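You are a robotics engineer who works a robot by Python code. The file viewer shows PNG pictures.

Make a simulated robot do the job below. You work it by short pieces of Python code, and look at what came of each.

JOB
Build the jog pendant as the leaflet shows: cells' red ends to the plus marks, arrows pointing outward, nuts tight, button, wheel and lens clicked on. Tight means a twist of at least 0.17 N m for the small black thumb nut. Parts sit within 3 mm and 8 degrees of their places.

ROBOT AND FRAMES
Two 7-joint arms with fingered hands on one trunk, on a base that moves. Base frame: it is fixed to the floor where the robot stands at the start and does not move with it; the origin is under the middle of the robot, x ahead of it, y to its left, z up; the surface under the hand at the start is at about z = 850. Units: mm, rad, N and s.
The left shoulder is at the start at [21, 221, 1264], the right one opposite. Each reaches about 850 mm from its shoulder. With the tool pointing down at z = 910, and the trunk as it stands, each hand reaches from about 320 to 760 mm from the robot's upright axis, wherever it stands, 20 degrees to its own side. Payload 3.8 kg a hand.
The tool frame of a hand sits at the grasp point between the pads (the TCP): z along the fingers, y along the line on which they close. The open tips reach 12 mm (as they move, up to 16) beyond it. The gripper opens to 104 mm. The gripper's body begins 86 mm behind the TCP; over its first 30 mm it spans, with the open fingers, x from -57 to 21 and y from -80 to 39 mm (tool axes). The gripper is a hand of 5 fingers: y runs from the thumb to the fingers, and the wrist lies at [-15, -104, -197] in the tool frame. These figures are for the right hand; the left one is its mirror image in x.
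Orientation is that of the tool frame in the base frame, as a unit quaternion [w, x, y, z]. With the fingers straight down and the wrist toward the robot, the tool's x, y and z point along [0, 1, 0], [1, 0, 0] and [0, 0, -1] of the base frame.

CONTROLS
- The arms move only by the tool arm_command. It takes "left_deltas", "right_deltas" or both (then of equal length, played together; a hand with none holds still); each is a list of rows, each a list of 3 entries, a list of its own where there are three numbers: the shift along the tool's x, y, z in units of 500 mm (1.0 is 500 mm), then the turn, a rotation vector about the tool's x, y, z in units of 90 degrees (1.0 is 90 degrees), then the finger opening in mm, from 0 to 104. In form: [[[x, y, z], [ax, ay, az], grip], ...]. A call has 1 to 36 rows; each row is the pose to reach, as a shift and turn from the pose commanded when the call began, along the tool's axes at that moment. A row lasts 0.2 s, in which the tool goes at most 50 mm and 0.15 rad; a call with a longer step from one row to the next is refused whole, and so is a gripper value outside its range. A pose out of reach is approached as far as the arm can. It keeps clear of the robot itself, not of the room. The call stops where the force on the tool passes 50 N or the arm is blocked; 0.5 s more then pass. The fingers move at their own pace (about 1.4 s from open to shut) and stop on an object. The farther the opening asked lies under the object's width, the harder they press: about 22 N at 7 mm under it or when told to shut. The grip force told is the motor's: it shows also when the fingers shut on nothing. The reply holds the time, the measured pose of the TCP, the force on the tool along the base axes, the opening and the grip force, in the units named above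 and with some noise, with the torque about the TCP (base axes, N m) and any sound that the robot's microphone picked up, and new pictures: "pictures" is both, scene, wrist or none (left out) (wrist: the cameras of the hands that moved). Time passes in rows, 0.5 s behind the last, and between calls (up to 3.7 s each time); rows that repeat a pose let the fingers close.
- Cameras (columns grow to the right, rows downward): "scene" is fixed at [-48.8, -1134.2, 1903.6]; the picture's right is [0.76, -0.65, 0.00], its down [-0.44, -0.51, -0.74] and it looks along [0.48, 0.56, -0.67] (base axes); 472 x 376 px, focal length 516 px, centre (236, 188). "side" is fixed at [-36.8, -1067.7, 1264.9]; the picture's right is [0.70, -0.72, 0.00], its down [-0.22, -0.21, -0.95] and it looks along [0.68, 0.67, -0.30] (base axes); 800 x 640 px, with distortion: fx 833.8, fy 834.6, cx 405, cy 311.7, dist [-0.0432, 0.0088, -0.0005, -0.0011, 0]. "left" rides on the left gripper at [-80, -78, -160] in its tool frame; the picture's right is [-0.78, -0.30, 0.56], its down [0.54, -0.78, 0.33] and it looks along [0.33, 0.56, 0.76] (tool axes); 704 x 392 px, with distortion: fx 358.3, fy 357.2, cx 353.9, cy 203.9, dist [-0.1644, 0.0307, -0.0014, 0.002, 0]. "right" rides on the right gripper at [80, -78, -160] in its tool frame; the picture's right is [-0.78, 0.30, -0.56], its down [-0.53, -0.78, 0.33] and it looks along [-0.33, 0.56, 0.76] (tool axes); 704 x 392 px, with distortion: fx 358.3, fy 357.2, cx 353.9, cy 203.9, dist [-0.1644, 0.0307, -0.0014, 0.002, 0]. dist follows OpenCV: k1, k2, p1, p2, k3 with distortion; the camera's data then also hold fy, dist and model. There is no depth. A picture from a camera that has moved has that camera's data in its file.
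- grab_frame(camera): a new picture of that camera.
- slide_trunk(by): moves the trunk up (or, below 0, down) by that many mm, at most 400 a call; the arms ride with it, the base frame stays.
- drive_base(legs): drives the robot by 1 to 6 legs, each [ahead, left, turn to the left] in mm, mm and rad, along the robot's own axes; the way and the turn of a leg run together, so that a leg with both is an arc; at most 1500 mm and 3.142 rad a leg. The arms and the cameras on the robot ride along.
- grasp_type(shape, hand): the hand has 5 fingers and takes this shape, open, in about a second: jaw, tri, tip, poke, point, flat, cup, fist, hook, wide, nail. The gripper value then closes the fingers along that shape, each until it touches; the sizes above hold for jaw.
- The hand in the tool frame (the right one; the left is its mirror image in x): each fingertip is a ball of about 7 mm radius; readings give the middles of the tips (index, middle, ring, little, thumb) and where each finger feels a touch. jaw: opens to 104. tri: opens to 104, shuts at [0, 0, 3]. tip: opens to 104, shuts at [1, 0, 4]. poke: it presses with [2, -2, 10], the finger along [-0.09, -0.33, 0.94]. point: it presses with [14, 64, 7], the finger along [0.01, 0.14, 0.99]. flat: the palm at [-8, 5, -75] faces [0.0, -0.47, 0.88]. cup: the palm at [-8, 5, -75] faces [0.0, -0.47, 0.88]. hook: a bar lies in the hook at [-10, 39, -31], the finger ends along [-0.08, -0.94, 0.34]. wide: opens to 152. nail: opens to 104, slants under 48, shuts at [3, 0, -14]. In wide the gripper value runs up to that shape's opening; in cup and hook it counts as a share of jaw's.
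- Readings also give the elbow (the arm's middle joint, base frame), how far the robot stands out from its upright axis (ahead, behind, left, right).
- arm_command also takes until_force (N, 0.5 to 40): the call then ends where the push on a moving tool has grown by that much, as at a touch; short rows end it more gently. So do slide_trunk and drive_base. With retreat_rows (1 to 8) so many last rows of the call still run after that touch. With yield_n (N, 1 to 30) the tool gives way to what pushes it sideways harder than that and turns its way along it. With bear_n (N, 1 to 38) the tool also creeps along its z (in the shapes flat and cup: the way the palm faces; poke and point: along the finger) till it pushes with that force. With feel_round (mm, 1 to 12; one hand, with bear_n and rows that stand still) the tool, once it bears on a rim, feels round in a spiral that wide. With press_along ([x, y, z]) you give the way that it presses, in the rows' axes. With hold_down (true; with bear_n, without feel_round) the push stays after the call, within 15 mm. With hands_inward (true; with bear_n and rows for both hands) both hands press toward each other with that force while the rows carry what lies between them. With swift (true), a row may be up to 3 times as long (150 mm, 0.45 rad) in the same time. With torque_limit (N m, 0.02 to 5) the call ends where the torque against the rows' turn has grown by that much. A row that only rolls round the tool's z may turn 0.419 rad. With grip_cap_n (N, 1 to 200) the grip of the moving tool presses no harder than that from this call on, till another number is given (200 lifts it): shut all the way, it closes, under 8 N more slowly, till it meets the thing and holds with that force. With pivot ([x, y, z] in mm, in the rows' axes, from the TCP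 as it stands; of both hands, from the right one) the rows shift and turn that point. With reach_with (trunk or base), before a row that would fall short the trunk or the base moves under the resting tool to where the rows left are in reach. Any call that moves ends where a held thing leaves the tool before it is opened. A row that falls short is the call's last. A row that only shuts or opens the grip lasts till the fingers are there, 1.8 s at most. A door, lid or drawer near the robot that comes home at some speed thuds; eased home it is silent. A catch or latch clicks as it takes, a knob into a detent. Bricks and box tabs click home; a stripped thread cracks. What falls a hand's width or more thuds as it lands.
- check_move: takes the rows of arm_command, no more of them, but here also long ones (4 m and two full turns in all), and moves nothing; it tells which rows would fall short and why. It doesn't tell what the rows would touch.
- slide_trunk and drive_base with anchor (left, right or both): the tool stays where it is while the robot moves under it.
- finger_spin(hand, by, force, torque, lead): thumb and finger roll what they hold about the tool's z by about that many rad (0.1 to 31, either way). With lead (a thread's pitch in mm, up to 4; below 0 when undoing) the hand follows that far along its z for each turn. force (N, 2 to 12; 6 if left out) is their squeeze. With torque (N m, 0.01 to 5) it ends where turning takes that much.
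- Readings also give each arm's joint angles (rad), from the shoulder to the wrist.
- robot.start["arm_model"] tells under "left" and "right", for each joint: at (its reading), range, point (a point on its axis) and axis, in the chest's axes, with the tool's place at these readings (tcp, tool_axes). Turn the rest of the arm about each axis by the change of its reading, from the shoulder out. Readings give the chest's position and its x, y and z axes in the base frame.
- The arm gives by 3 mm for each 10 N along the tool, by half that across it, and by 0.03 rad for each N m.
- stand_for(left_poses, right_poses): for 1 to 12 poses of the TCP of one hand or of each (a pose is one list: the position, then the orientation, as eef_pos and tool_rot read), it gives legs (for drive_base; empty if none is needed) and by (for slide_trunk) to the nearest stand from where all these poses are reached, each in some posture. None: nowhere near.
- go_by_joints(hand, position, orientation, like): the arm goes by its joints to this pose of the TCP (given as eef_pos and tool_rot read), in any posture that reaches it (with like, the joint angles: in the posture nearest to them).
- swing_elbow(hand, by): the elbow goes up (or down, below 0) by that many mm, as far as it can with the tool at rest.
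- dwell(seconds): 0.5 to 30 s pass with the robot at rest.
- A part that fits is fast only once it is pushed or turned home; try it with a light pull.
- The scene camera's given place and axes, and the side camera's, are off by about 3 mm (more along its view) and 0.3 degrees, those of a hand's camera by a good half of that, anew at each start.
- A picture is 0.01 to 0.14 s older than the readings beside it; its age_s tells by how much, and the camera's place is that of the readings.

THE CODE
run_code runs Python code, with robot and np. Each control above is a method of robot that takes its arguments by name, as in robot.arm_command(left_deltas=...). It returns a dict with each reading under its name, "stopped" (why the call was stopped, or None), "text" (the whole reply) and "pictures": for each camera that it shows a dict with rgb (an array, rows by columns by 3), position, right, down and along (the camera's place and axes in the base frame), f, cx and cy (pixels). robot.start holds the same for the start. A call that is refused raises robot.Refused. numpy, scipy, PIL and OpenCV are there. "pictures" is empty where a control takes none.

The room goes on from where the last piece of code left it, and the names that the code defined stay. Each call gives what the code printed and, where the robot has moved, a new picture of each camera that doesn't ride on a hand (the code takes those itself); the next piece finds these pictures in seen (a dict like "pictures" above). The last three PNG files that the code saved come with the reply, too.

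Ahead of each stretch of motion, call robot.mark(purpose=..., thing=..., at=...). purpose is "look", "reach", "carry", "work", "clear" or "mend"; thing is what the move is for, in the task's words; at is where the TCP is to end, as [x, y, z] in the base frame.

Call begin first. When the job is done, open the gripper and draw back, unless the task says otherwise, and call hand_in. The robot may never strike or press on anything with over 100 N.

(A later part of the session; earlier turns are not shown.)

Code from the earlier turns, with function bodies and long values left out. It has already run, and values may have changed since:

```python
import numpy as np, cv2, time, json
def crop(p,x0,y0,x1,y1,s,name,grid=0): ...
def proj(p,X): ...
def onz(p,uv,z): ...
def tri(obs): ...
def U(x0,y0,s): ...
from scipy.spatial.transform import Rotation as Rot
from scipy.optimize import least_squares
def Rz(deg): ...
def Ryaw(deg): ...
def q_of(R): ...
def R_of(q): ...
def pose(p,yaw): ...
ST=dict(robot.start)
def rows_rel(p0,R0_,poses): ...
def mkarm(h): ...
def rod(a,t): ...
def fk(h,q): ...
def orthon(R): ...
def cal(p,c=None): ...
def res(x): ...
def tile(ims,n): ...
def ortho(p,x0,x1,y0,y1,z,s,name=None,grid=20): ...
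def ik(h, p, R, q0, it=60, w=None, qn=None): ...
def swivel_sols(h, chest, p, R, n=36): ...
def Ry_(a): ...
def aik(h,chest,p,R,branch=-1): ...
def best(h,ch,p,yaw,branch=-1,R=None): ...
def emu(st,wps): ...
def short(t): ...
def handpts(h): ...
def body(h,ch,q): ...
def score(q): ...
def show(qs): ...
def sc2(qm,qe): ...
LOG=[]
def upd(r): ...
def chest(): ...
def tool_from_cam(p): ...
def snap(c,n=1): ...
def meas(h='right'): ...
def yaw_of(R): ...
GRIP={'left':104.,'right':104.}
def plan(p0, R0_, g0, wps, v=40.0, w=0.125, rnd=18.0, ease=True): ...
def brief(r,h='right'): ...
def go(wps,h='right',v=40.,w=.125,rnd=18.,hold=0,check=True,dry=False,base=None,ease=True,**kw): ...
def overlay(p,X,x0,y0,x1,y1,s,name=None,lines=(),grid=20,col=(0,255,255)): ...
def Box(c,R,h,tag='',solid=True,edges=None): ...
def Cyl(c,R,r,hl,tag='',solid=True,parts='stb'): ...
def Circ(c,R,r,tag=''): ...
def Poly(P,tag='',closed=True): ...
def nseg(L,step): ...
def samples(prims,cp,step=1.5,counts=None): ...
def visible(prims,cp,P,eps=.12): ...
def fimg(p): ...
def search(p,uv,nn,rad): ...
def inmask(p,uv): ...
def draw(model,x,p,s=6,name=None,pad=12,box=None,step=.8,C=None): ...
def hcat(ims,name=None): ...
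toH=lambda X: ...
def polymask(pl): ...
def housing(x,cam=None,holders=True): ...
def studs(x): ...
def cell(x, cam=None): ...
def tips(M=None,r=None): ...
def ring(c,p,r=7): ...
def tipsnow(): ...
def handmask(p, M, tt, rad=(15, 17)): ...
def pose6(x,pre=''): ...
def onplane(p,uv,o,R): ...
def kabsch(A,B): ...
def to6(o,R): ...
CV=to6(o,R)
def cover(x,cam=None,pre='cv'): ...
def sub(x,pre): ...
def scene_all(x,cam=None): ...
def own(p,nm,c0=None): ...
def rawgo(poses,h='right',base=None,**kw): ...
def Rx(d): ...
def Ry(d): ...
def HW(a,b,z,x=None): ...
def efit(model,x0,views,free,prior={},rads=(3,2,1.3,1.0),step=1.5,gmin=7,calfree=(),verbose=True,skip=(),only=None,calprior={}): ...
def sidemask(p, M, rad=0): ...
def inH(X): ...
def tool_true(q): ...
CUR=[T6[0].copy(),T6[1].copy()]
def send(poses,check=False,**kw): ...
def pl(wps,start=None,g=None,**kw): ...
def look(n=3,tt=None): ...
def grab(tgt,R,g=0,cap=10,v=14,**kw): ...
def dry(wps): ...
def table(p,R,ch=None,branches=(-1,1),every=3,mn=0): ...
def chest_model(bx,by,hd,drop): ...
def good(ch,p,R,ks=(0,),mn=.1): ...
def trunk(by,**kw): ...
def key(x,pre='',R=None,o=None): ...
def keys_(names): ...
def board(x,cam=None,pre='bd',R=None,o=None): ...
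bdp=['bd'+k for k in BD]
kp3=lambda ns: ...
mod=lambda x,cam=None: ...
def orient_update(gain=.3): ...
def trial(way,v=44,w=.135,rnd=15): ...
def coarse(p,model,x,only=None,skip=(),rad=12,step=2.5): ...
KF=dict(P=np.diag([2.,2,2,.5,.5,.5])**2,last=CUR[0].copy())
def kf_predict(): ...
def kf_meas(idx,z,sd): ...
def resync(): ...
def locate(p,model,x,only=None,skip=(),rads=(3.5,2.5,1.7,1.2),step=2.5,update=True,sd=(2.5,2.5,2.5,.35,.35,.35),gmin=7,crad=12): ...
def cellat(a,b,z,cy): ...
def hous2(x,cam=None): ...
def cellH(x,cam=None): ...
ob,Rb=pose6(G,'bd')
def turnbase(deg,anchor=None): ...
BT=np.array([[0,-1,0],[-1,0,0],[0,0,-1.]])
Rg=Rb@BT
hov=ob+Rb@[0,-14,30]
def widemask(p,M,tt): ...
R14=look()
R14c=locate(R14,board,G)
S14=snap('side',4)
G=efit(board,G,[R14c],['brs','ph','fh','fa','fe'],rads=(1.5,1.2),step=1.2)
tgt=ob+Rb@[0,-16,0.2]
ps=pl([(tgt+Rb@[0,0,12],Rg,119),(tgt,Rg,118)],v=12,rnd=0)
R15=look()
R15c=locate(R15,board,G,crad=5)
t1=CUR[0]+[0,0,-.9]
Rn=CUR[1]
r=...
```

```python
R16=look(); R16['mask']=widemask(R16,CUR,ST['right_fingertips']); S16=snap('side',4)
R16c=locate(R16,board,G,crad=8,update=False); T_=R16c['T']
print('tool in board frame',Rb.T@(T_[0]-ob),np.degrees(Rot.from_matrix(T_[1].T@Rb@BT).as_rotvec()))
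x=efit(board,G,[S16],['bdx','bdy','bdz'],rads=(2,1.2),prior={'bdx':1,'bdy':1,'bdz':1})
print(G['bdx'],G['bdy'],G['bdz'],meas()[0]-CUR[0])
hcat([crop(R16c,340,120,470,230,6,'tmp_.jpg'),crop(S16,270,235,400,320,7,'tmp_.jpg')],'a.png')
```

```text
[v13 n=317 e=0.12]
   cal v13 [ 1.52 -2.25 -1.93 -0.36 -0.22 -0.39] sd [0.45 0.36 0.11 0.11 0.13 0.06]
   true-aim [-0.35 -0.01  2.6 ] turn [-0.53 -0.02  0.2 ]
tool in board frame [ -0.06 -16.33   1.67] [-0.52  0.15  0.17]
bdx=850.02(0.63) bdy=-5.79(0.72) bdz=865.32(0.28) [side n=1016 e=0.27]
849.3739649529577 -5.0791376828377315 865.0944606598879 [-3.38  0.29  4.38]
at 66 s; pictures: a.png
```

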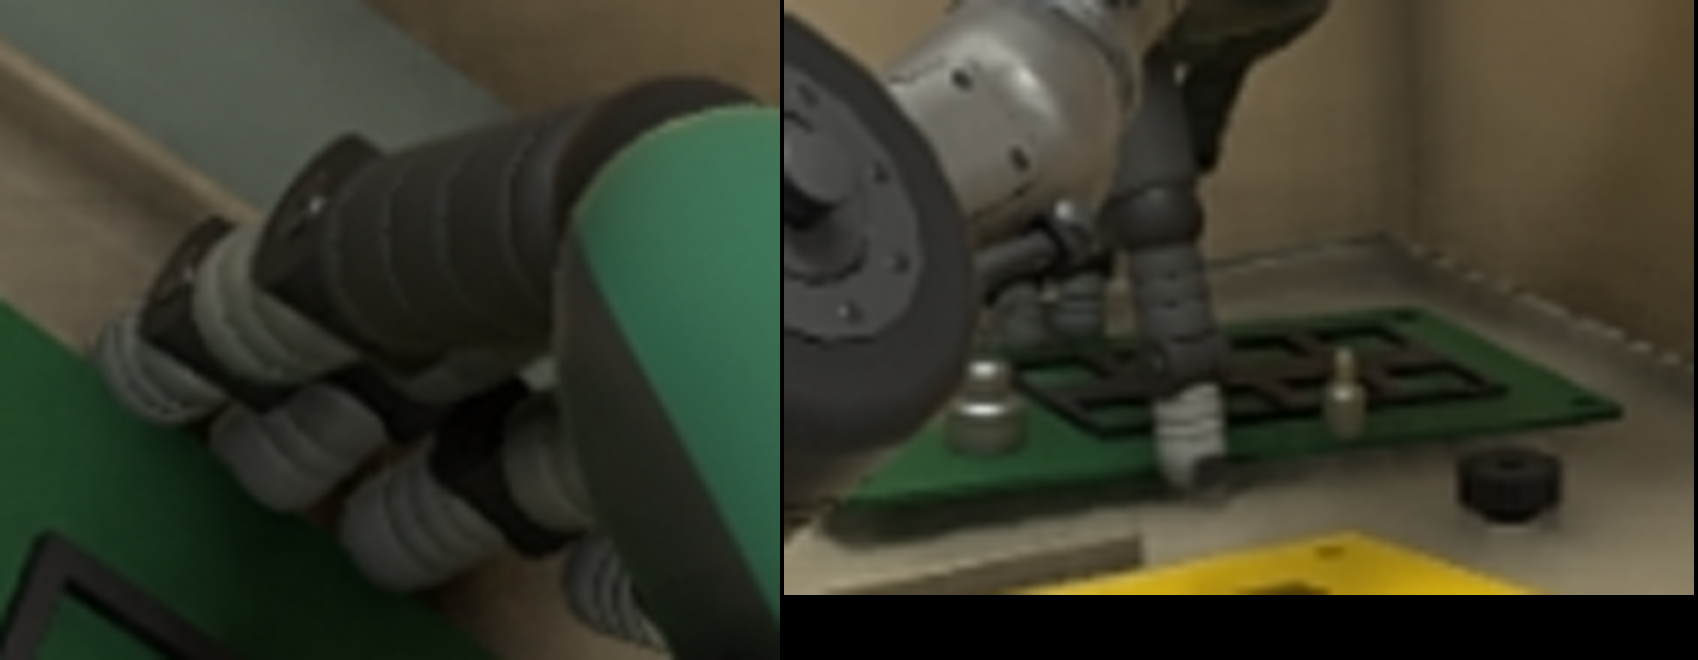

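```python
robot.mark(purpose='carry',thing='green board onto the four studs',at=HW(0,-16,892).round().tolist())
t1=CUR[0].copy(); Rn=CUR[1]
r=send([(t1+[0,0,2.5],Rn,94),(t1+[0,0,6],Rn,94)]+pl([(t1+[-2,0,18],Rn,94),(t1+[-30,-6,48],Rn,94)],start=(t1+[0,0,6],Rn),g=94,v=16,rnd=6),check=True); print(r['right_fingertips'])
R16=look(); R16['mask']=widemask(R16,CUR,ST['right_fingertips']); S16=snap('side',4)
def inhand(p,model,pre,T0,rads=(4,3,2,1.2),**kw):
    # T0: (place, axes) of the part in the tool frame; returns the fitted one
    q=cal(p); T_=tool_true(q); x=dict(G); x.update({pre+k:float(v) for k,v in to6(T_[0]+T_[1]@T0[0],T_[1]@T0[1]).items()})
    x=efit(model,x,[q],[pre+k for k in CV],rads=rads,step=2,**kw); o_,R_=pose6(x,pre)
    T1=(T_[1].T@(o_-T_[0]),T_[1].T@R_); print('   in tool',T1[0],'turn',np.degrees(Rot.from_matrix(T1[1]@BT).as_rotvec()))
    return T1,x
TB=(T_[1].T@(ob-T_[0]),T_[1].T@Rb); print(TB[0])
TB,x=inhand(R16,board,'bd',TB)
draw(board,x,R16,2,'a.png',box=[0,0,704,392])
```

```text
t 67.4 stopped: stopped in row 6 (right hand): the held thing left the tool; the commanded pose is now the measured one | pos [822.5, -0.1, 886.2] F [-0.3, 0.8, -0.5] T [0.0, 0.0, 0.0] w 94.0 gf 0.1 | q [1.504, 0.463, -0.552, 0.824, 1.21, -1.485, -0.735] elbow [535.0, -244.2, 991.5]
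   > right joints allow a turn about the tool's z of: [2.269, -0.175]
   > stopped in row 6 (right hand): the held thing left the tool; the commanded pose is now the measured one
   aim [804.    -7.08 913.05] cam-aim [ 20.49   5.75 -26.33] eef-aim [ 18.5    6.98 -26.85] turn [ 0.04 -0.04  0.04] 7 rows; tips [6.0, 54.0, 4.4] [-0.2, -54.7, 3.3]
[[6.0, 54.0, 4.4], [-11.6, 54.1, 4.5], [-26.9, 55.2, -0.3], [-43.2, 53.5, -17.5], [-0.2, -54.7, 3.3]]
[-16.33  -0.09   1.72]
bdx=834.89(0.19) bdy=-7.95(0.19) bdz=892.01(0.33) bdyaw=-103.60(0.14) bdrx=-2.56(0.18) bdry=-1.58(0.35) [cur n=99 e=0.21]
   in tool [-12.5   -4.24  -6.24] turn [ 1.69 -0.54 -0.37]
at 67 s; pictures: scene, side, a.png
```

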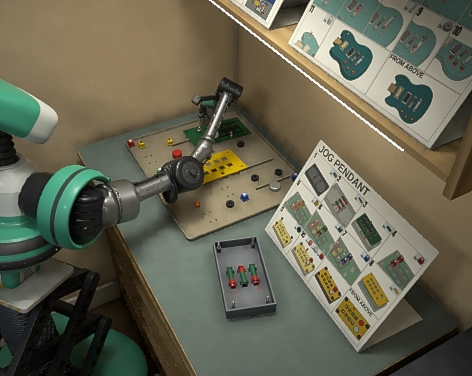

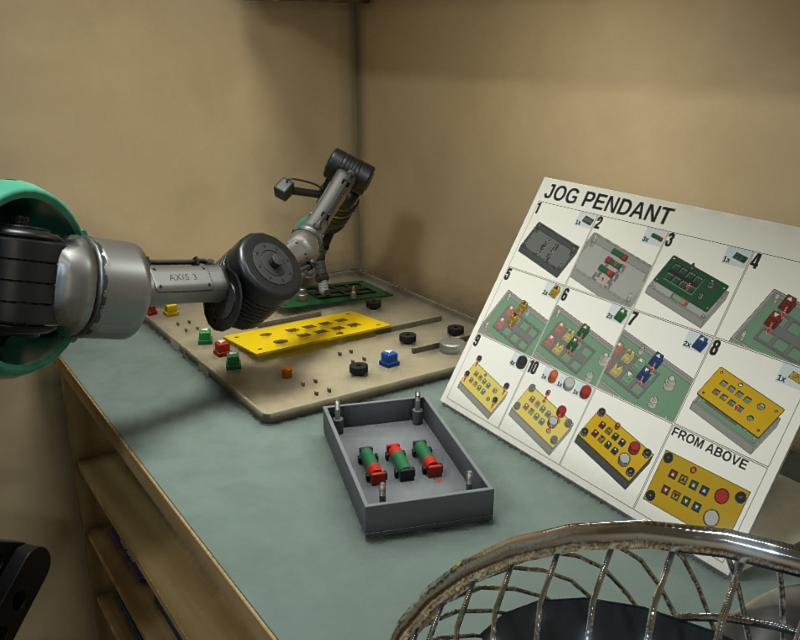

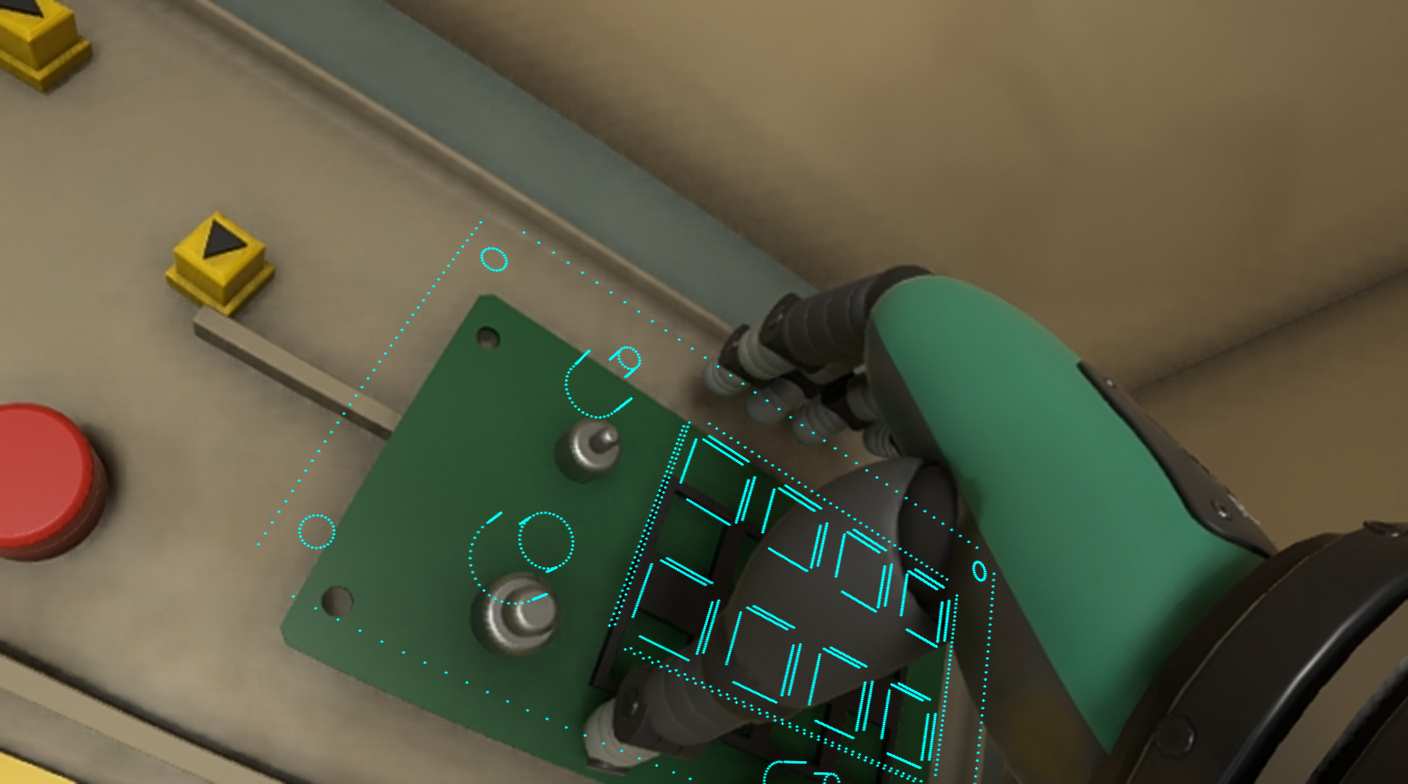

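```python
robot.mark(purpose='mend',thing='green board that slipped',at=[830,-8,866])
KF['last']=CUR[0].copy()
def kyl(x,cam=None): return key(x,'kY2')+key(x,'kY1')
R16c=locate(R16,kyl,G,crad=10,update=False,sd=(2,2,2,.15,.15,.15))
print(meas()[0],ST['right_eef_pos'],R16c['T'][0])
print([ (Rb.T@(onz(R16c,uv,z)-ob)).round(1) for uv,z in(([243.8,168.5],870.2),([168.3,300.3],870.2))])
x=dict(G); h1=onz(R16c,[243.8,168.5],870.2); h2=onz(R16c,[168.3,300.3],870.2); a_=(h2-h1); yawb=np.degrees(np.arctan2(a_[1],a_[0])); o_=(h1+h2)/2+Rz(yawb)@[0,95.8,0]
x.update(bdx=o_[0],bdy=o_[1],bdyaw=yawb)
x=efit(board,x,[R16c,S16],bdp,rads=(4,3,2,1.2),step=2)
hcat([draw(board,x,R16c,2,box=[100,100,520,392]),draw(board,x,S16,6)],'a.png')
for l in LOG[-3:]: print({k:v for k,v in l.items() if k in('time_s','right_force','right_ft_torque','right_touch','right_grip_force','right_grip_width')})
```

```text
[v14 n=174 e=0.18]
   cal v14 [ 2.96  2.12  1.04 -0.12  0.12 -0.05] sd [0.35 0.41 0.55 0.12 0.13 0.06]
   true-aim [ 4.09 -1.45  0.08] turn [-0.08 -0.14 -0.07]
[824.49  -1.33 886.72] [822.5, -0.1, 886.2] [827.58  -2.16 886.54]
[array([-27.5, -95.9,  -0.1]), array([ 54.6, -94.5,   0.1])]
bdx=846.97(0.04) bdy=-17.02(0.06) bdz=865.30(0.07) bdyaw=-103.03(0.05) bdrx=-3.24(0.07) bdry=0.18(0.09) [v14 n=341 e=0.15] [side n=842 e=0.22]
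{'time_s': 64.2, 'right_force': [-1.0, 0.5, 0.8], 'right_ft_torque': [-0.03, 0.01, 0.03], 'right_grip_width': 117.7, 'right_grip_force': 0.0}
{'time_s': 65.9, 'right_force': [1.2, 0.2, 6.7], 'right_ft_torque': [-0.13, 0.02, 0.01], 'right_grip_width': 98.6, 'right_grip_force': 9.2, 'right_touch': [[5.8, 53.8, 2.7], [-11.1, 53.9, 2.3], [-26.8, 54.5, 2.5], None, [0.1, -54.6, 4.8]]}
{'time_s': 67.4, 'right_force': [-0.3, 0.8, -0.5], 'right_ft_torque': [0.0, 0.0, 0.0], 'right_grip_width': 94.0, 'right_grip_force': 0.1}
at 67 s; pictures: a.png
```

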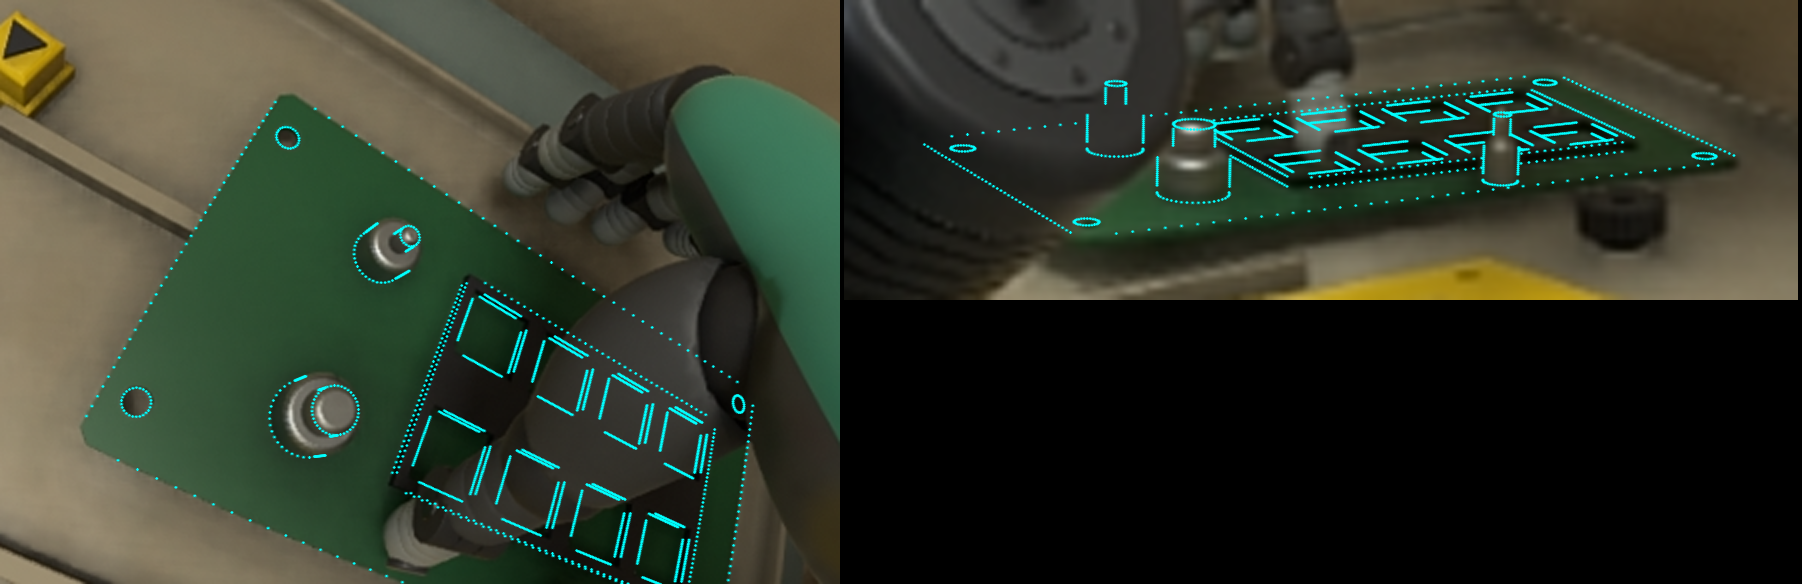

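```python
G.update({k:x[k] for k in bdp}); ob,Rb=pose6(G,'bd'); CUR[0]=R16c['T'][0].copy(); KF['last']=CUR[0].copy()
ang=np.degrees(np.arctan2(25,55))
TS=Rz(ang)@np.array([[-1,0,0],[0,1,0],[0,0,-1.]])   # tool axes in the board's frame: y from the stem toward the board's middle
Rg=Rb@TS; stem=ob+Rb@[26,-57,0]; print(yaw_of(Rg),stem)
robot.mark(purpose='mend',thing='green board, new hold on its button stem',at=(stem+[0,0,11]).round().tolist())
r=send(pl([(CUR[0]+[-6,-3,24],Rz(-10)@CUR[1],90),(stem+Rb@[0,0,44],Rg,70)],v=30,w=.135,rnd=12),check=True); resync()
r=upd(robot.grasp_type(shape='tri',hand='right')); GRIP['right']=104.; brief(r); print(r['right_fingertips'])
R17=look(); R17['mask']=widemask(R17,CUR,ST['right_fingertips']); R17c=locate(R17,board,G)
draw(board,G,R17c,2,'a.png',box=[0,0,704,392])
```

```text
11.453474501298993 [785.66 -29.53 868.44]
t 69.9 stopped: None | pos [784.2, -30.9, 912.6] F [-0.5, 0.4, 0.3] T [0.02, 0.02, 0.01] w 69.0 gf 0.1 | q [1.325, 0.637, -0.632, 1.539, 0.658, -1.66, 0.698] elbow [523.6, -300.7, 955.8]
   > right joints allow a turn about the tool's z of: [1.571, -1.745]
   aim [788.05 -30.22 912.37] cam-aim [-2.3  -0.79 -0.43] eef-aim [-3.85 -0.68  0.23] turn [ 0.1  -0.49 -0.06] 10 rows; tips [5.8, 42.1, 4.6] [-0.9, -42.8, 2.4]
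t 70.8 stopped: None | pos [784.2, -30.9, 912.6] F [-0.2, 0.1, 0.6] T [0.01, 0.02, 0.01] w 101.8 gf 0.0 | q [1.325, 0.637, -0.632, 1.538, 0.66, -1.66, 0.696] elbow [522.4, -301.8, 954.6]
[[7.9, 57.8, 2.4], [-8.7, 57.4, 4.6], [-24.9, -8.0, -50.9], [-36.2, -9.8, -55.9], [-0.3, -59.2, 2.4]]
 [v15 n=515 e=0.17]
   cal v15 [ 0.94  3.21 -1.04  0.38  0.12  0.08] sd [0.49 0.4  0.16 0.08 0.11 0.08]
   true-aim [-1.14 -2.05  0.72] turn [ 0.14 -0.37  0.1 ]
at 71 s; pictures: scene, side, a.png
```

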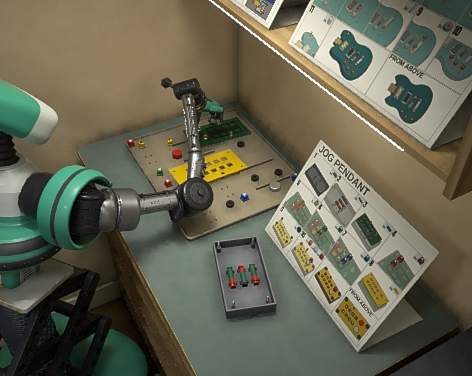

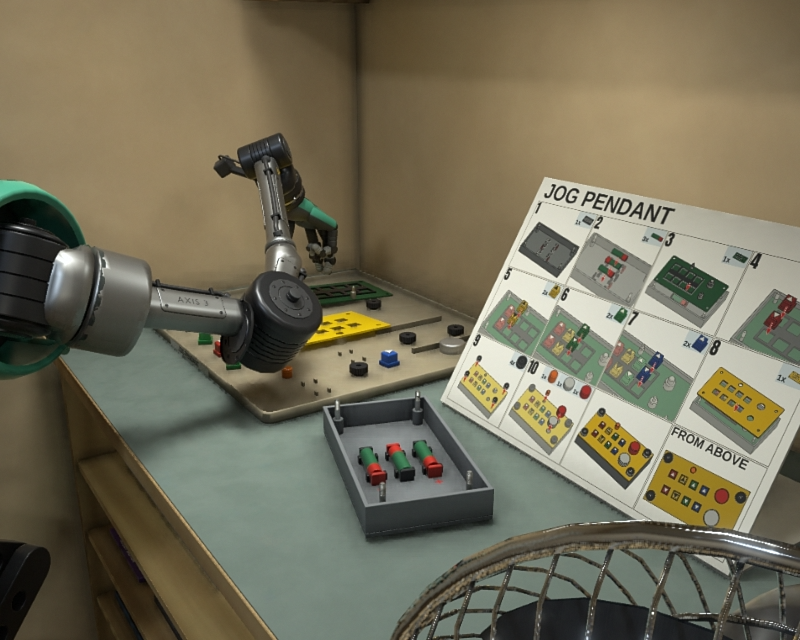

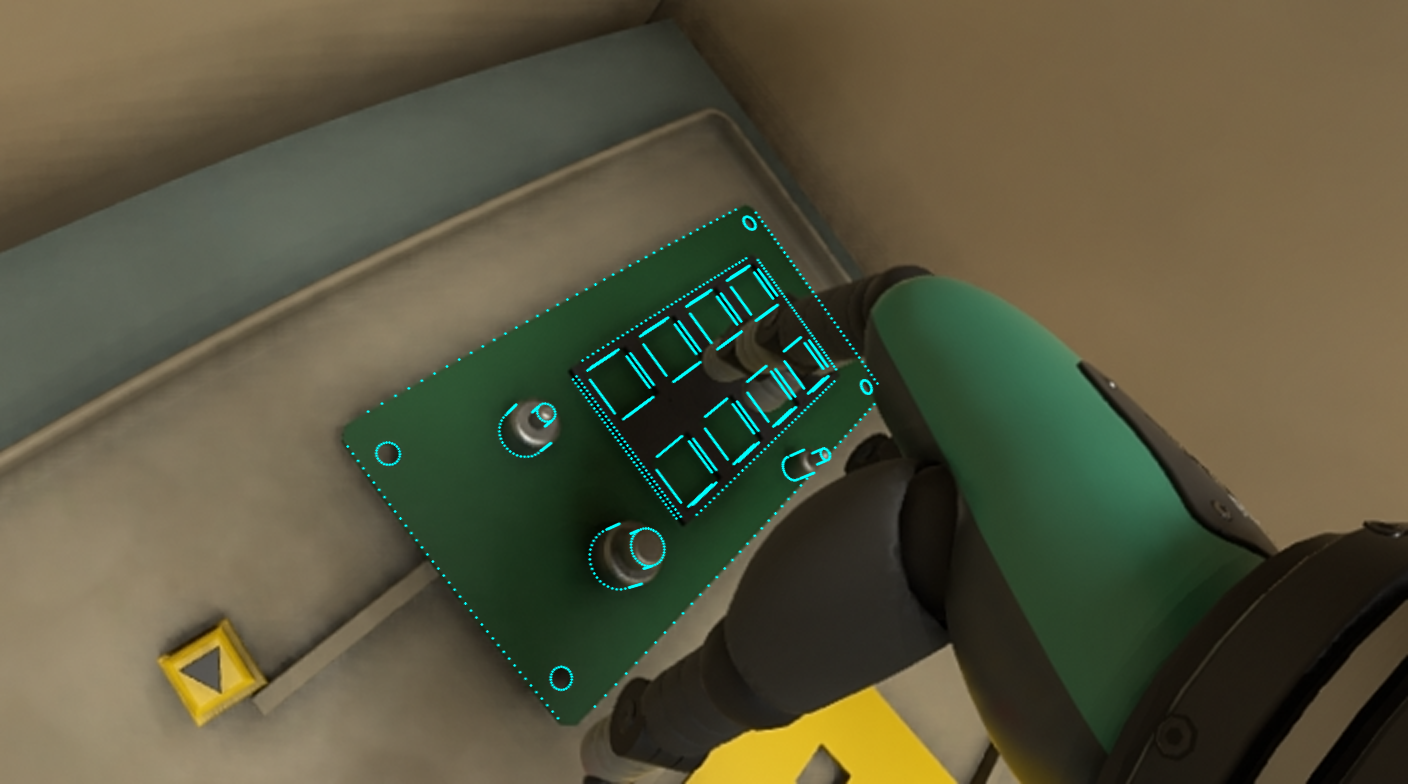

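```python
r=upd(robot.swing_elbow(hand='right',by=70)); brief(r)
Rv=look(); Rv['mask']=widemask(Rv,CUR,ST['right_fingertips']); Rv=locate(Rv,board,G,crad=8)
def stemtop(x,cam=None):
    o,R=pose6(x,'bd'); return [Cyl(o+R@[x['Ba'],x['Bb'],x['h1B']/2],R,x['r1B'],x['h1B']/2,'s',parts='t'),Cyl(o+R@[x['Ba'],x['Bb'],15],R,x['r2B'],4.5,'p',parts='s')]
x=efit(stemtop,dict(G,h1B=10.5),[Rv,R17c],['h1B'],rads=(1.5,1.2),only=('s',),step=1)
t1=stem+Rb@[0,0,22]
r=send(pl([(t1,Rg,34)],v=10)+[(t1,Rg,33)]*3,check=True); print(r['right_fingertips'])
R18=look(); R18['mask']=widemask(R18,CUR,ST['right_fingertips']); R18c=locate(R18,board,G,crad=6)
T_=R18c['T']; print('tips over board',((np.array(r['right_fingertips'])@T_[1].T+T_[0]-stem)@Rb).round(1))
hcat([draw(stemtop,x,Rv,10,pad=8),draw(board,G,R18c,4,box=[240,170,440,350])],'a.png')
```

```text
t 72.0 stopped: None | pos [785.2, -30.4, 912.8] F [0.7, -0.6, -0.6] T [0.01, 0.02, 0.03] w 102.5 gf 0.0 | q [1.6, 0.82, -1.084, 1.536, 0.946, -1.477, 0.869] elbow [527.0, -336.9, 1019.7]
 [v16 n=527 e=0.17]
   cal v16 [-1.04  1.23 -0.11  0.31  0.13  0.1 ] sd [0.48 0.39 0.16 0.08 0.11 0.08]
   true-aim [-0.39  0.32 -0.47] turn [ 0.12 -0.33  0.04]
h1B=10.45(0.19) [v16 n=29 e=0.24] [v15 n=29 e=0.26]
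t 74.0 stopped: None | pos [785.2, -27.0, 890.7] F [-1.1, 0.1, 0.4] T [-0.04, 0.01, -0.01] w 32.5 gf 0.1 | q [1.56, 0.82, -1.091, 1.539, 0.922, -1.44, 0.885] elbow [523.8, -338.6, 1009.6]
   > right_mean force: [-0.11, -0.28, 0.31]
   > right joints allow a turn about the tool's z of: [1.571, -1.745]
   aim [786.86 -29.87 890.41] cam-aim [-1.07  1.06 -0.21] eef-aim [-1.66  2.87  0.29] turn [ 0.12 -0.47  0.09] 7 rows; tips [8.7, 24.2, 3.8] [0.0, -25.5, 3.5]
[[8.7, 24.2, 3.8], [-8.5, 22.5, 3.5], [-25.1, -6.7, -54.9], [-36.4, -7.9, -62.5], [0.0, -25.5, 3.5]]
 [v17 n=433 e=0.19]
   cal v17 [-0.45  1.37 -0.12  0.42  0.22  0.11] sd [0.4  0.42 0.18 0.1  0.1  0.09]
   true-aim [ 0.21 -0.16  0.01] turn [ 0.11 -0.47  0.06]
tips over board [[-17.9  18.7  18.4]
 [ -1.5  24.3  18.7]
 [ 25.9   4.1  76.9]
 [ 36.7   7.7  84.4]
 [ 10.7 -22.9  18.3]]
at 74 s; pictures: scene, side, a.png
```

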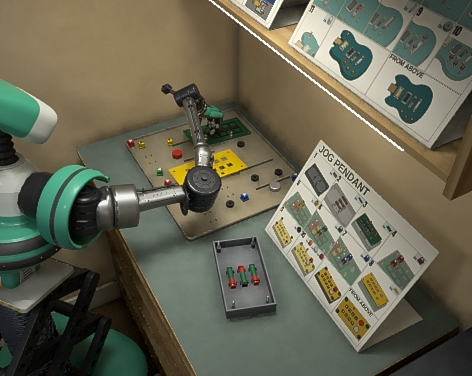

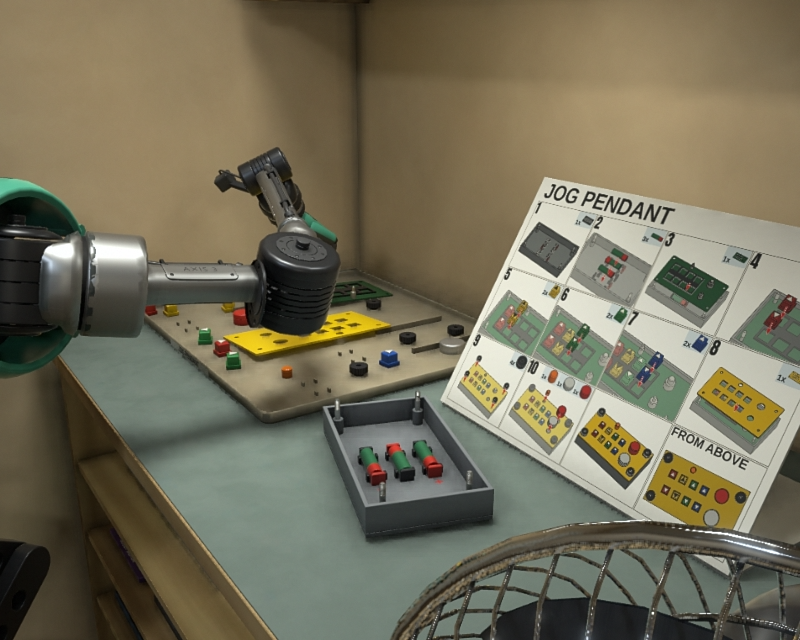

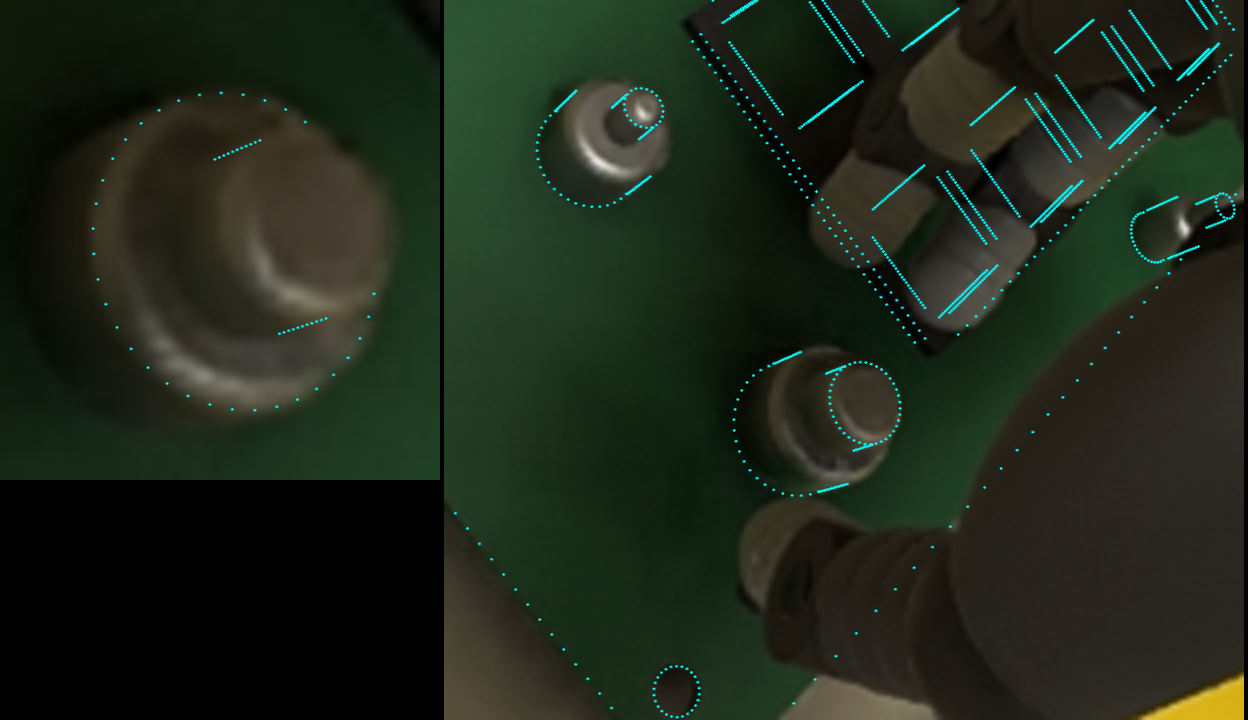

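```python
G.update(h1B=11.5,h1W=11.5,h1L=11.5)
Rg2=Rg@Rx(2); t2=stem+Rb@[0,0,11.3]-Rg@[0,1,0]
r=send([(t1+(t2-t1)*f,Rg@Rx(2*min(1,f*1.5)),g) for f,g in((.2,27),(.45,26),(.75,26),(1,26),(1,26))]+[(t2,Rg2,0)]*3,grip_cap_n=20); print(r['right_fingertips'])
R19=look(); R19['mask']=widemask(R19,CUR,ST['right_fingertips']); R19c=locate(R19,board,G,crad=6,update=False)
T_=R19c['T']; print('tips over board',((np.array(r['right_fingertips'])@T_[1].T+T_[0]-stem)@Rb).round(1))
draw(board,G,R19c,3,'a.png',box=[160,80,520,392])
```

```text
t 77.5 stopped: None | pos [783.6, -28.3, 879.4] F [0.4, 1.0, -0.7] T [0.01, -0.05, 0.04] w 10.9 gf 17.9 | q [1.571, 0.82, -1.121, 1.517, 0.958, -1.429, 0.88] elbow [524.7, -338.6, 1008.7]
   > right_mean force: [-0.08, 0.16, 0.01]
   > right_touch: [[3.9, 6.8, 3.7], [-7.8, 11.2, 3.5], -, -, [-0.4, -7.3, 1.9]]
   > right joints allow a turn about the tool's z of: [1.571, -1.745]
   aim [785.29 -29.9  879.77] cam-aim [ 0.07  0.25 -0.56] eef-aim [-1.69  1.6  -0.37] turn [ 0.31 -0.41  0.  ] 8 rows; tips [9.4, 9.5, 4.1] [-0.3, -11.8, 2.0]
[[9.4, 9.5, 4.1], [-8.6, 15.6, 4.0], [-25.2, -5.9, -65.0], [-36.7, -6.0, -70.7], [-0.3, -11.8, 2.0]]
 [v18 n=407 e=0.18]
   cal v18 [-2.79  2.08 -1.89  0.6   0.04 -0.21] sd [0.39 0.39 0.18 0.1  0.1  0.09]
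   true-aim [-2.12  2.07 -0.07] turn [ 0.16 -0.41  0.46]
tips over board [[-13.6   1.1   6.7]
 [  0.2  14.2   6.6]
 [ 23.5   3.5  76.2]
 [ 33.9   8.4  81.9]
 [  4.1 -14.1   9.4]]
at 77 s; pictures: scene, side, a.png
```

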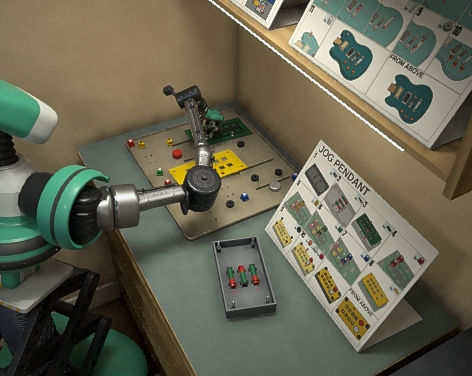

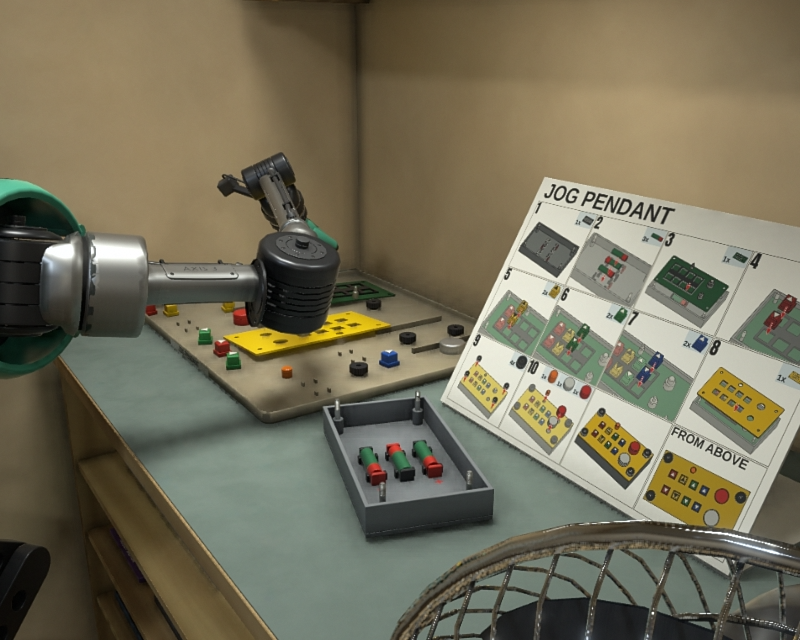

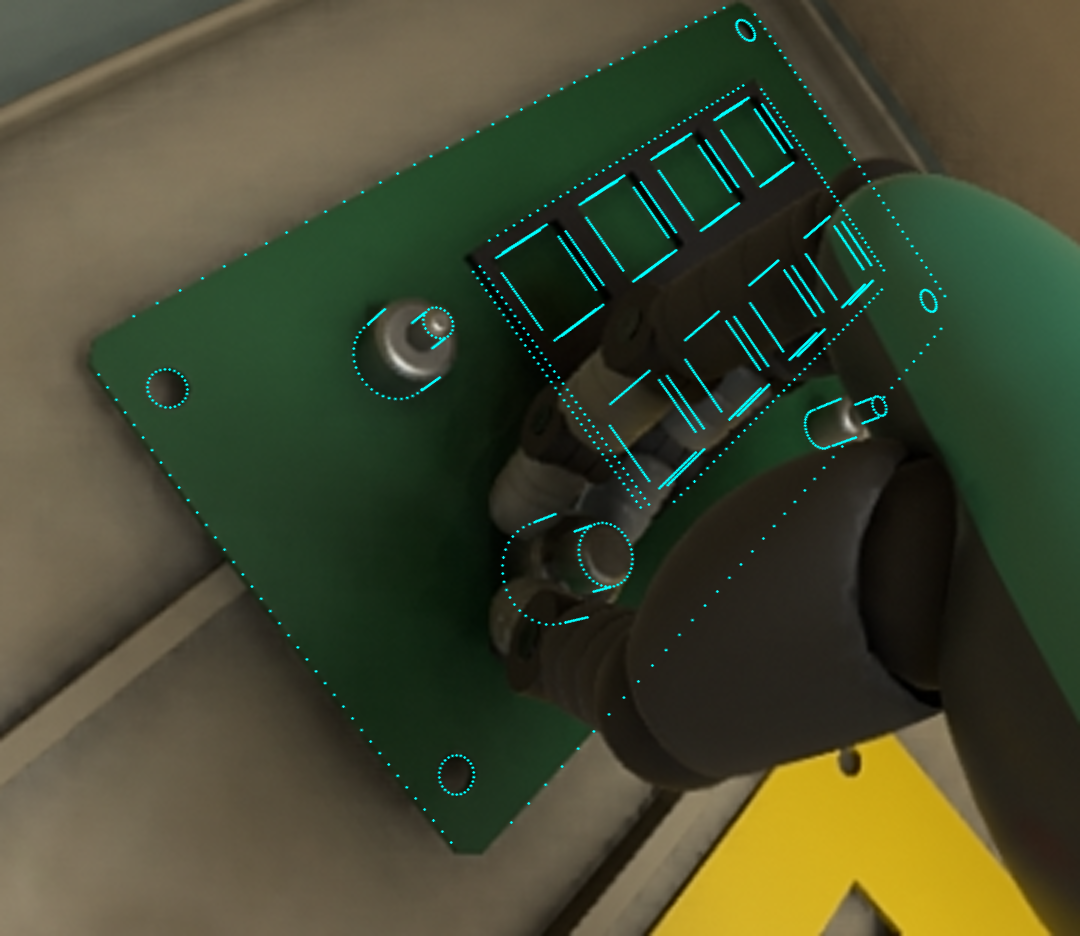

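```python
TB0=(T_[1].T@(ob-T_[0]),T_[1].T@Rb)
robot.mark(purpose='carry',thing='green board onto the four studs',at=HW(26,-57,889).round().tolist())
p0,Rn=CUR
r=send([(p0+[0,0,z],Rn,0) for z in(2,6,12,20,28,34,36,36,36)],check=True); print(r['right_fingertips'])
def inhand(p,model,pre,T0,rads=(4,3,2,1.2),crad=0,**kw):
    q=cal(p); T_=tool_true(q); x=dict(G); x.update({pre+k:float(v) for k,v in to6(T_[0]+T_[1]@T0[0],T_[1]@T0[1]).items()})
    if crad:
        c=coarse(q,model,x,rad=crad); d=-np.array([q['right'],q['down'],q['along']]).T@c
        for i,k in enumerate('xyz'): x[pre+k]+=d[i]
    x=efit(model,x,[q],[pre+k for k in CV],rads=rads,step=2,**kw); o_,R_=pose6(x,pre)
    T1=(T_[1].T@(o_-T_[0]),T_[1].T@R_); print('   in tool',T1[0],'moved',T1[0]-T0[0],'turned (part axes)',np.degrees(Rot.from_matrix(T0[1].T@T1[1]).as_rotvec()))
    return T1,x
R20=look(); R20['mask']=widemask(R20,CUR,ST['right_fingertips'])
TB,x=inhand(R20,board,'bd',TB0,rads=(6,5,4,3,2,1.2),crad=10)
draw(board,x,R20,3,'a.png',box=[160,60,520,392])
```

```text
t 79.4 stopped: None | pos [782.3, -27.3, 916.2] F [-0.4, 0.3, -2.5] T [-0.01, 0.05, 0.06] w 10.9 gf 19.6 | q [1.627, 0.803, -1.089, 1.499, 0.984, -1.503, 0.852] elbow [533.2, -328.7, 1022.7]
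   > right_mean force: [-0.03, -0.46, -1.02]
   > right_touch: [[4.2, 7.1, 2.7], [-8.9, 12.2, 4.8], -, -, [-1.0, -5.2, 3.4]]
   > right joints allow a turn about the tool's z of: [1.571, -1.745]
   aim [785.29 -29.9  915.77] cam-aim [-1.6  -0.2  -0.66] eef-aim [-2.99  2.6   0.43] turn [ 0.23 -0.06  0.07] 9 rows; tips [7.9, 7.9, 2.9] [0.0, -11.0, 1.9]
[[7.9, 7.9, 2.9], [-10.0, 15.7, 4.8], [-24.7, -4.7, -64.9], [-36.7, -6.0, -70.7], [0.0, -11.0, 1.9]]
bdx=848.09(0.20) bdy=-25.87(0.11) bdz=900.02(0.26) bdyaw=-103.34(0.09) bdrx=-2.76(0.15) bdry=-2.75(0.32) [cur n=162 e=0.40]
   in tool [-8.84 63.45 10.17] moved [-5.93 -2.12  0.9 ] turned (part axes) [ 0.85 -2.69  0.01]
at 79 s; pictures: scene, side, a.png
```

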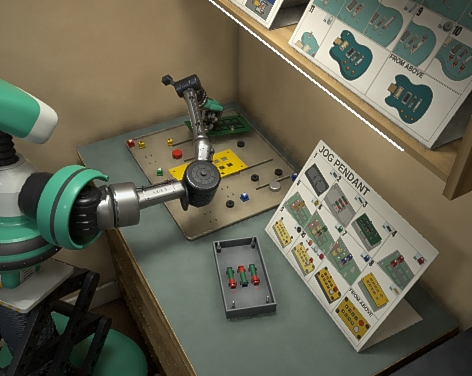

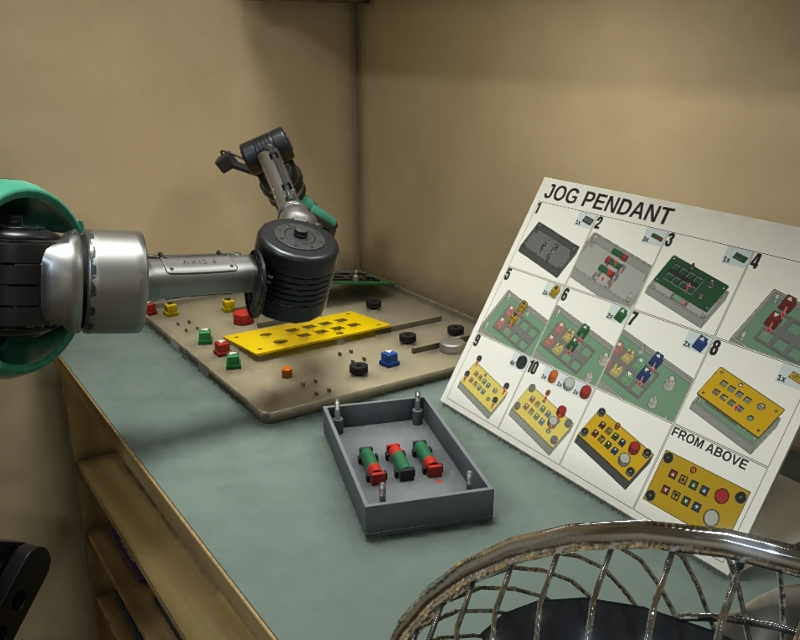

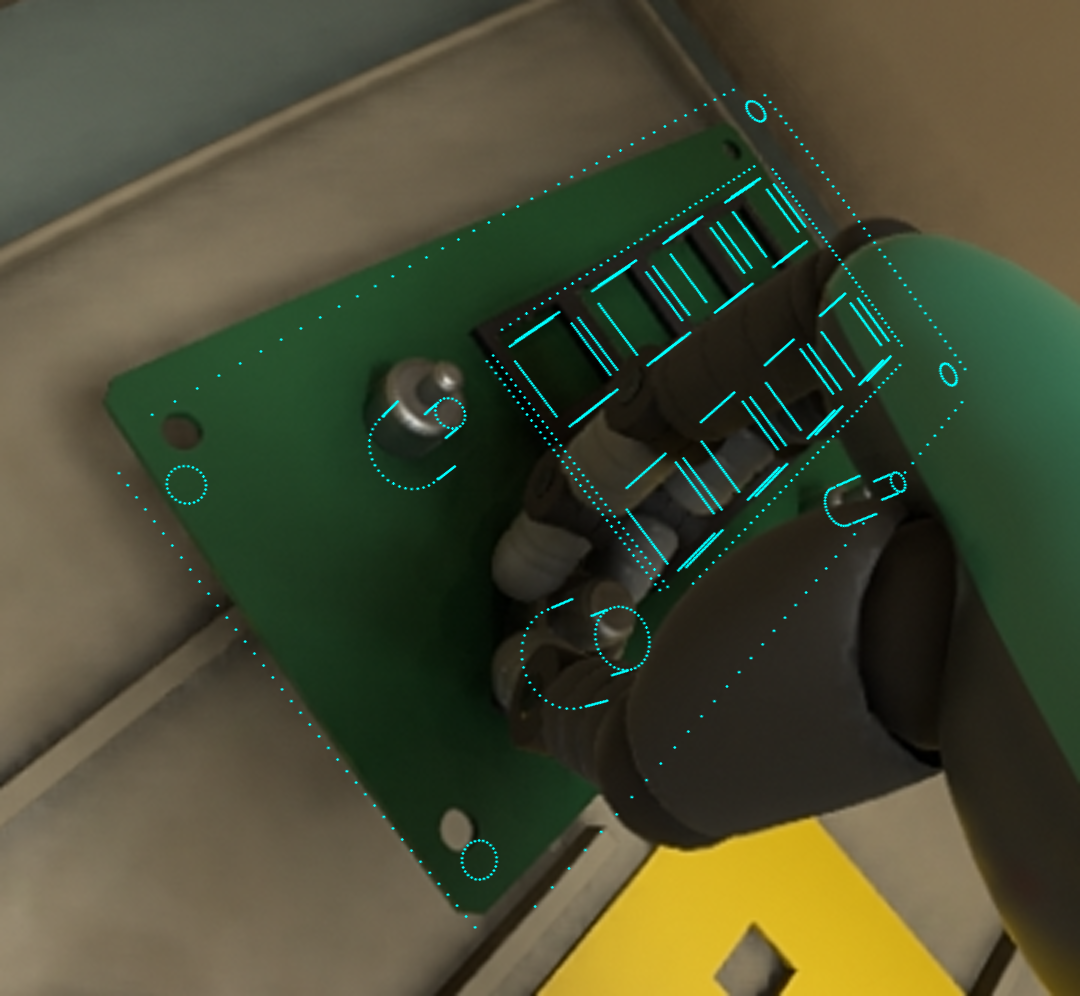

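```python
def pnp(p,P3,uvs,x,pre):
    q=cal(p); ks=[pre+k for k in CV]
    def f(v):
        o,R=pose6(dict(zip(ks,v)),pre); return (proj(q,np.array(P3,float)@R.T+o)-np.array(uvs)).ravel()
    s=least_squares(f,[x[k] for k in ks]); print('pnp rms',np.sqrt(np.mean(s.fun**2))); o,R=pose6(dict(zip(ks,s.x)),pre); T_=tool_true(q)
    return T_[1].T@(o-T_[0]),T_[1].T@R
u_=U(160,60,3)
T1=pnp(R20,[[-41,-96,0],[41,-96,0],[-46,96,0],[-24,-57,19.3],[-33,-30,2.9]],[u_(183,430),u_(456,829),u_(732,150),u_(447,375),u_(478,325)],x,'bd')
TB,x=inhand(R20,board,'bd',T1)
print('sag',np.degrees(Rot.from_matrix(TB0[1].T@TB[1]).as_rotvec()),'stem in tool',TB[0]+TB[1]@[26,-57,0],TB0[0]+TB0[1]@[26,-57,0])
o_,R_=pose6(x,'bd'); print('corners z',[(o_+R_@[a*54.4,b*104.3,-2.5])[2].round(1) for a,b in((1,1),(-1,1),(1,-1),(-1,-1))])
print('tips over board',((np.array(ST['right_fingertips'])-TB[0])@TB[1]-[26,-57,0]).round(1))
draw(board,x,R20,3,'a.png',box=[160,60,520,392])
```

```text
pnp rms 0.4571334247077321
bdx=848.73(0.13) bdy=-24.03(0.05) bdz=894.47(0.18) bdyaw=-106.49(0.05) bdrx=-8.63(0.06) bdry=-3.68(0.17) [cur n=399 e=0.18]
   in tool [-7.31 64.91 15.65] moved [ 0.32 -0.22 -0.63] turned (part axes) [-0.04 -0.42  0.22]
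sag [-5.12 -3.28 -3.36] stem in tool [-3.15  2.59 10.84] [-2.47  2.95 11.  ]
corners z [np.float64(879.9), np.float64(872.9), np.float64(911.1), np.float64(904.1)]
tips over board [[-11.9  -1.1   8.5]
 [  0.1  14.4   7. ]
 [ 26.   -0.9  74.7]
 [ 37.4   3.3  80.2]
 [  4.1 -14.    7.9]]
at 79 s; pictures: a.png
```

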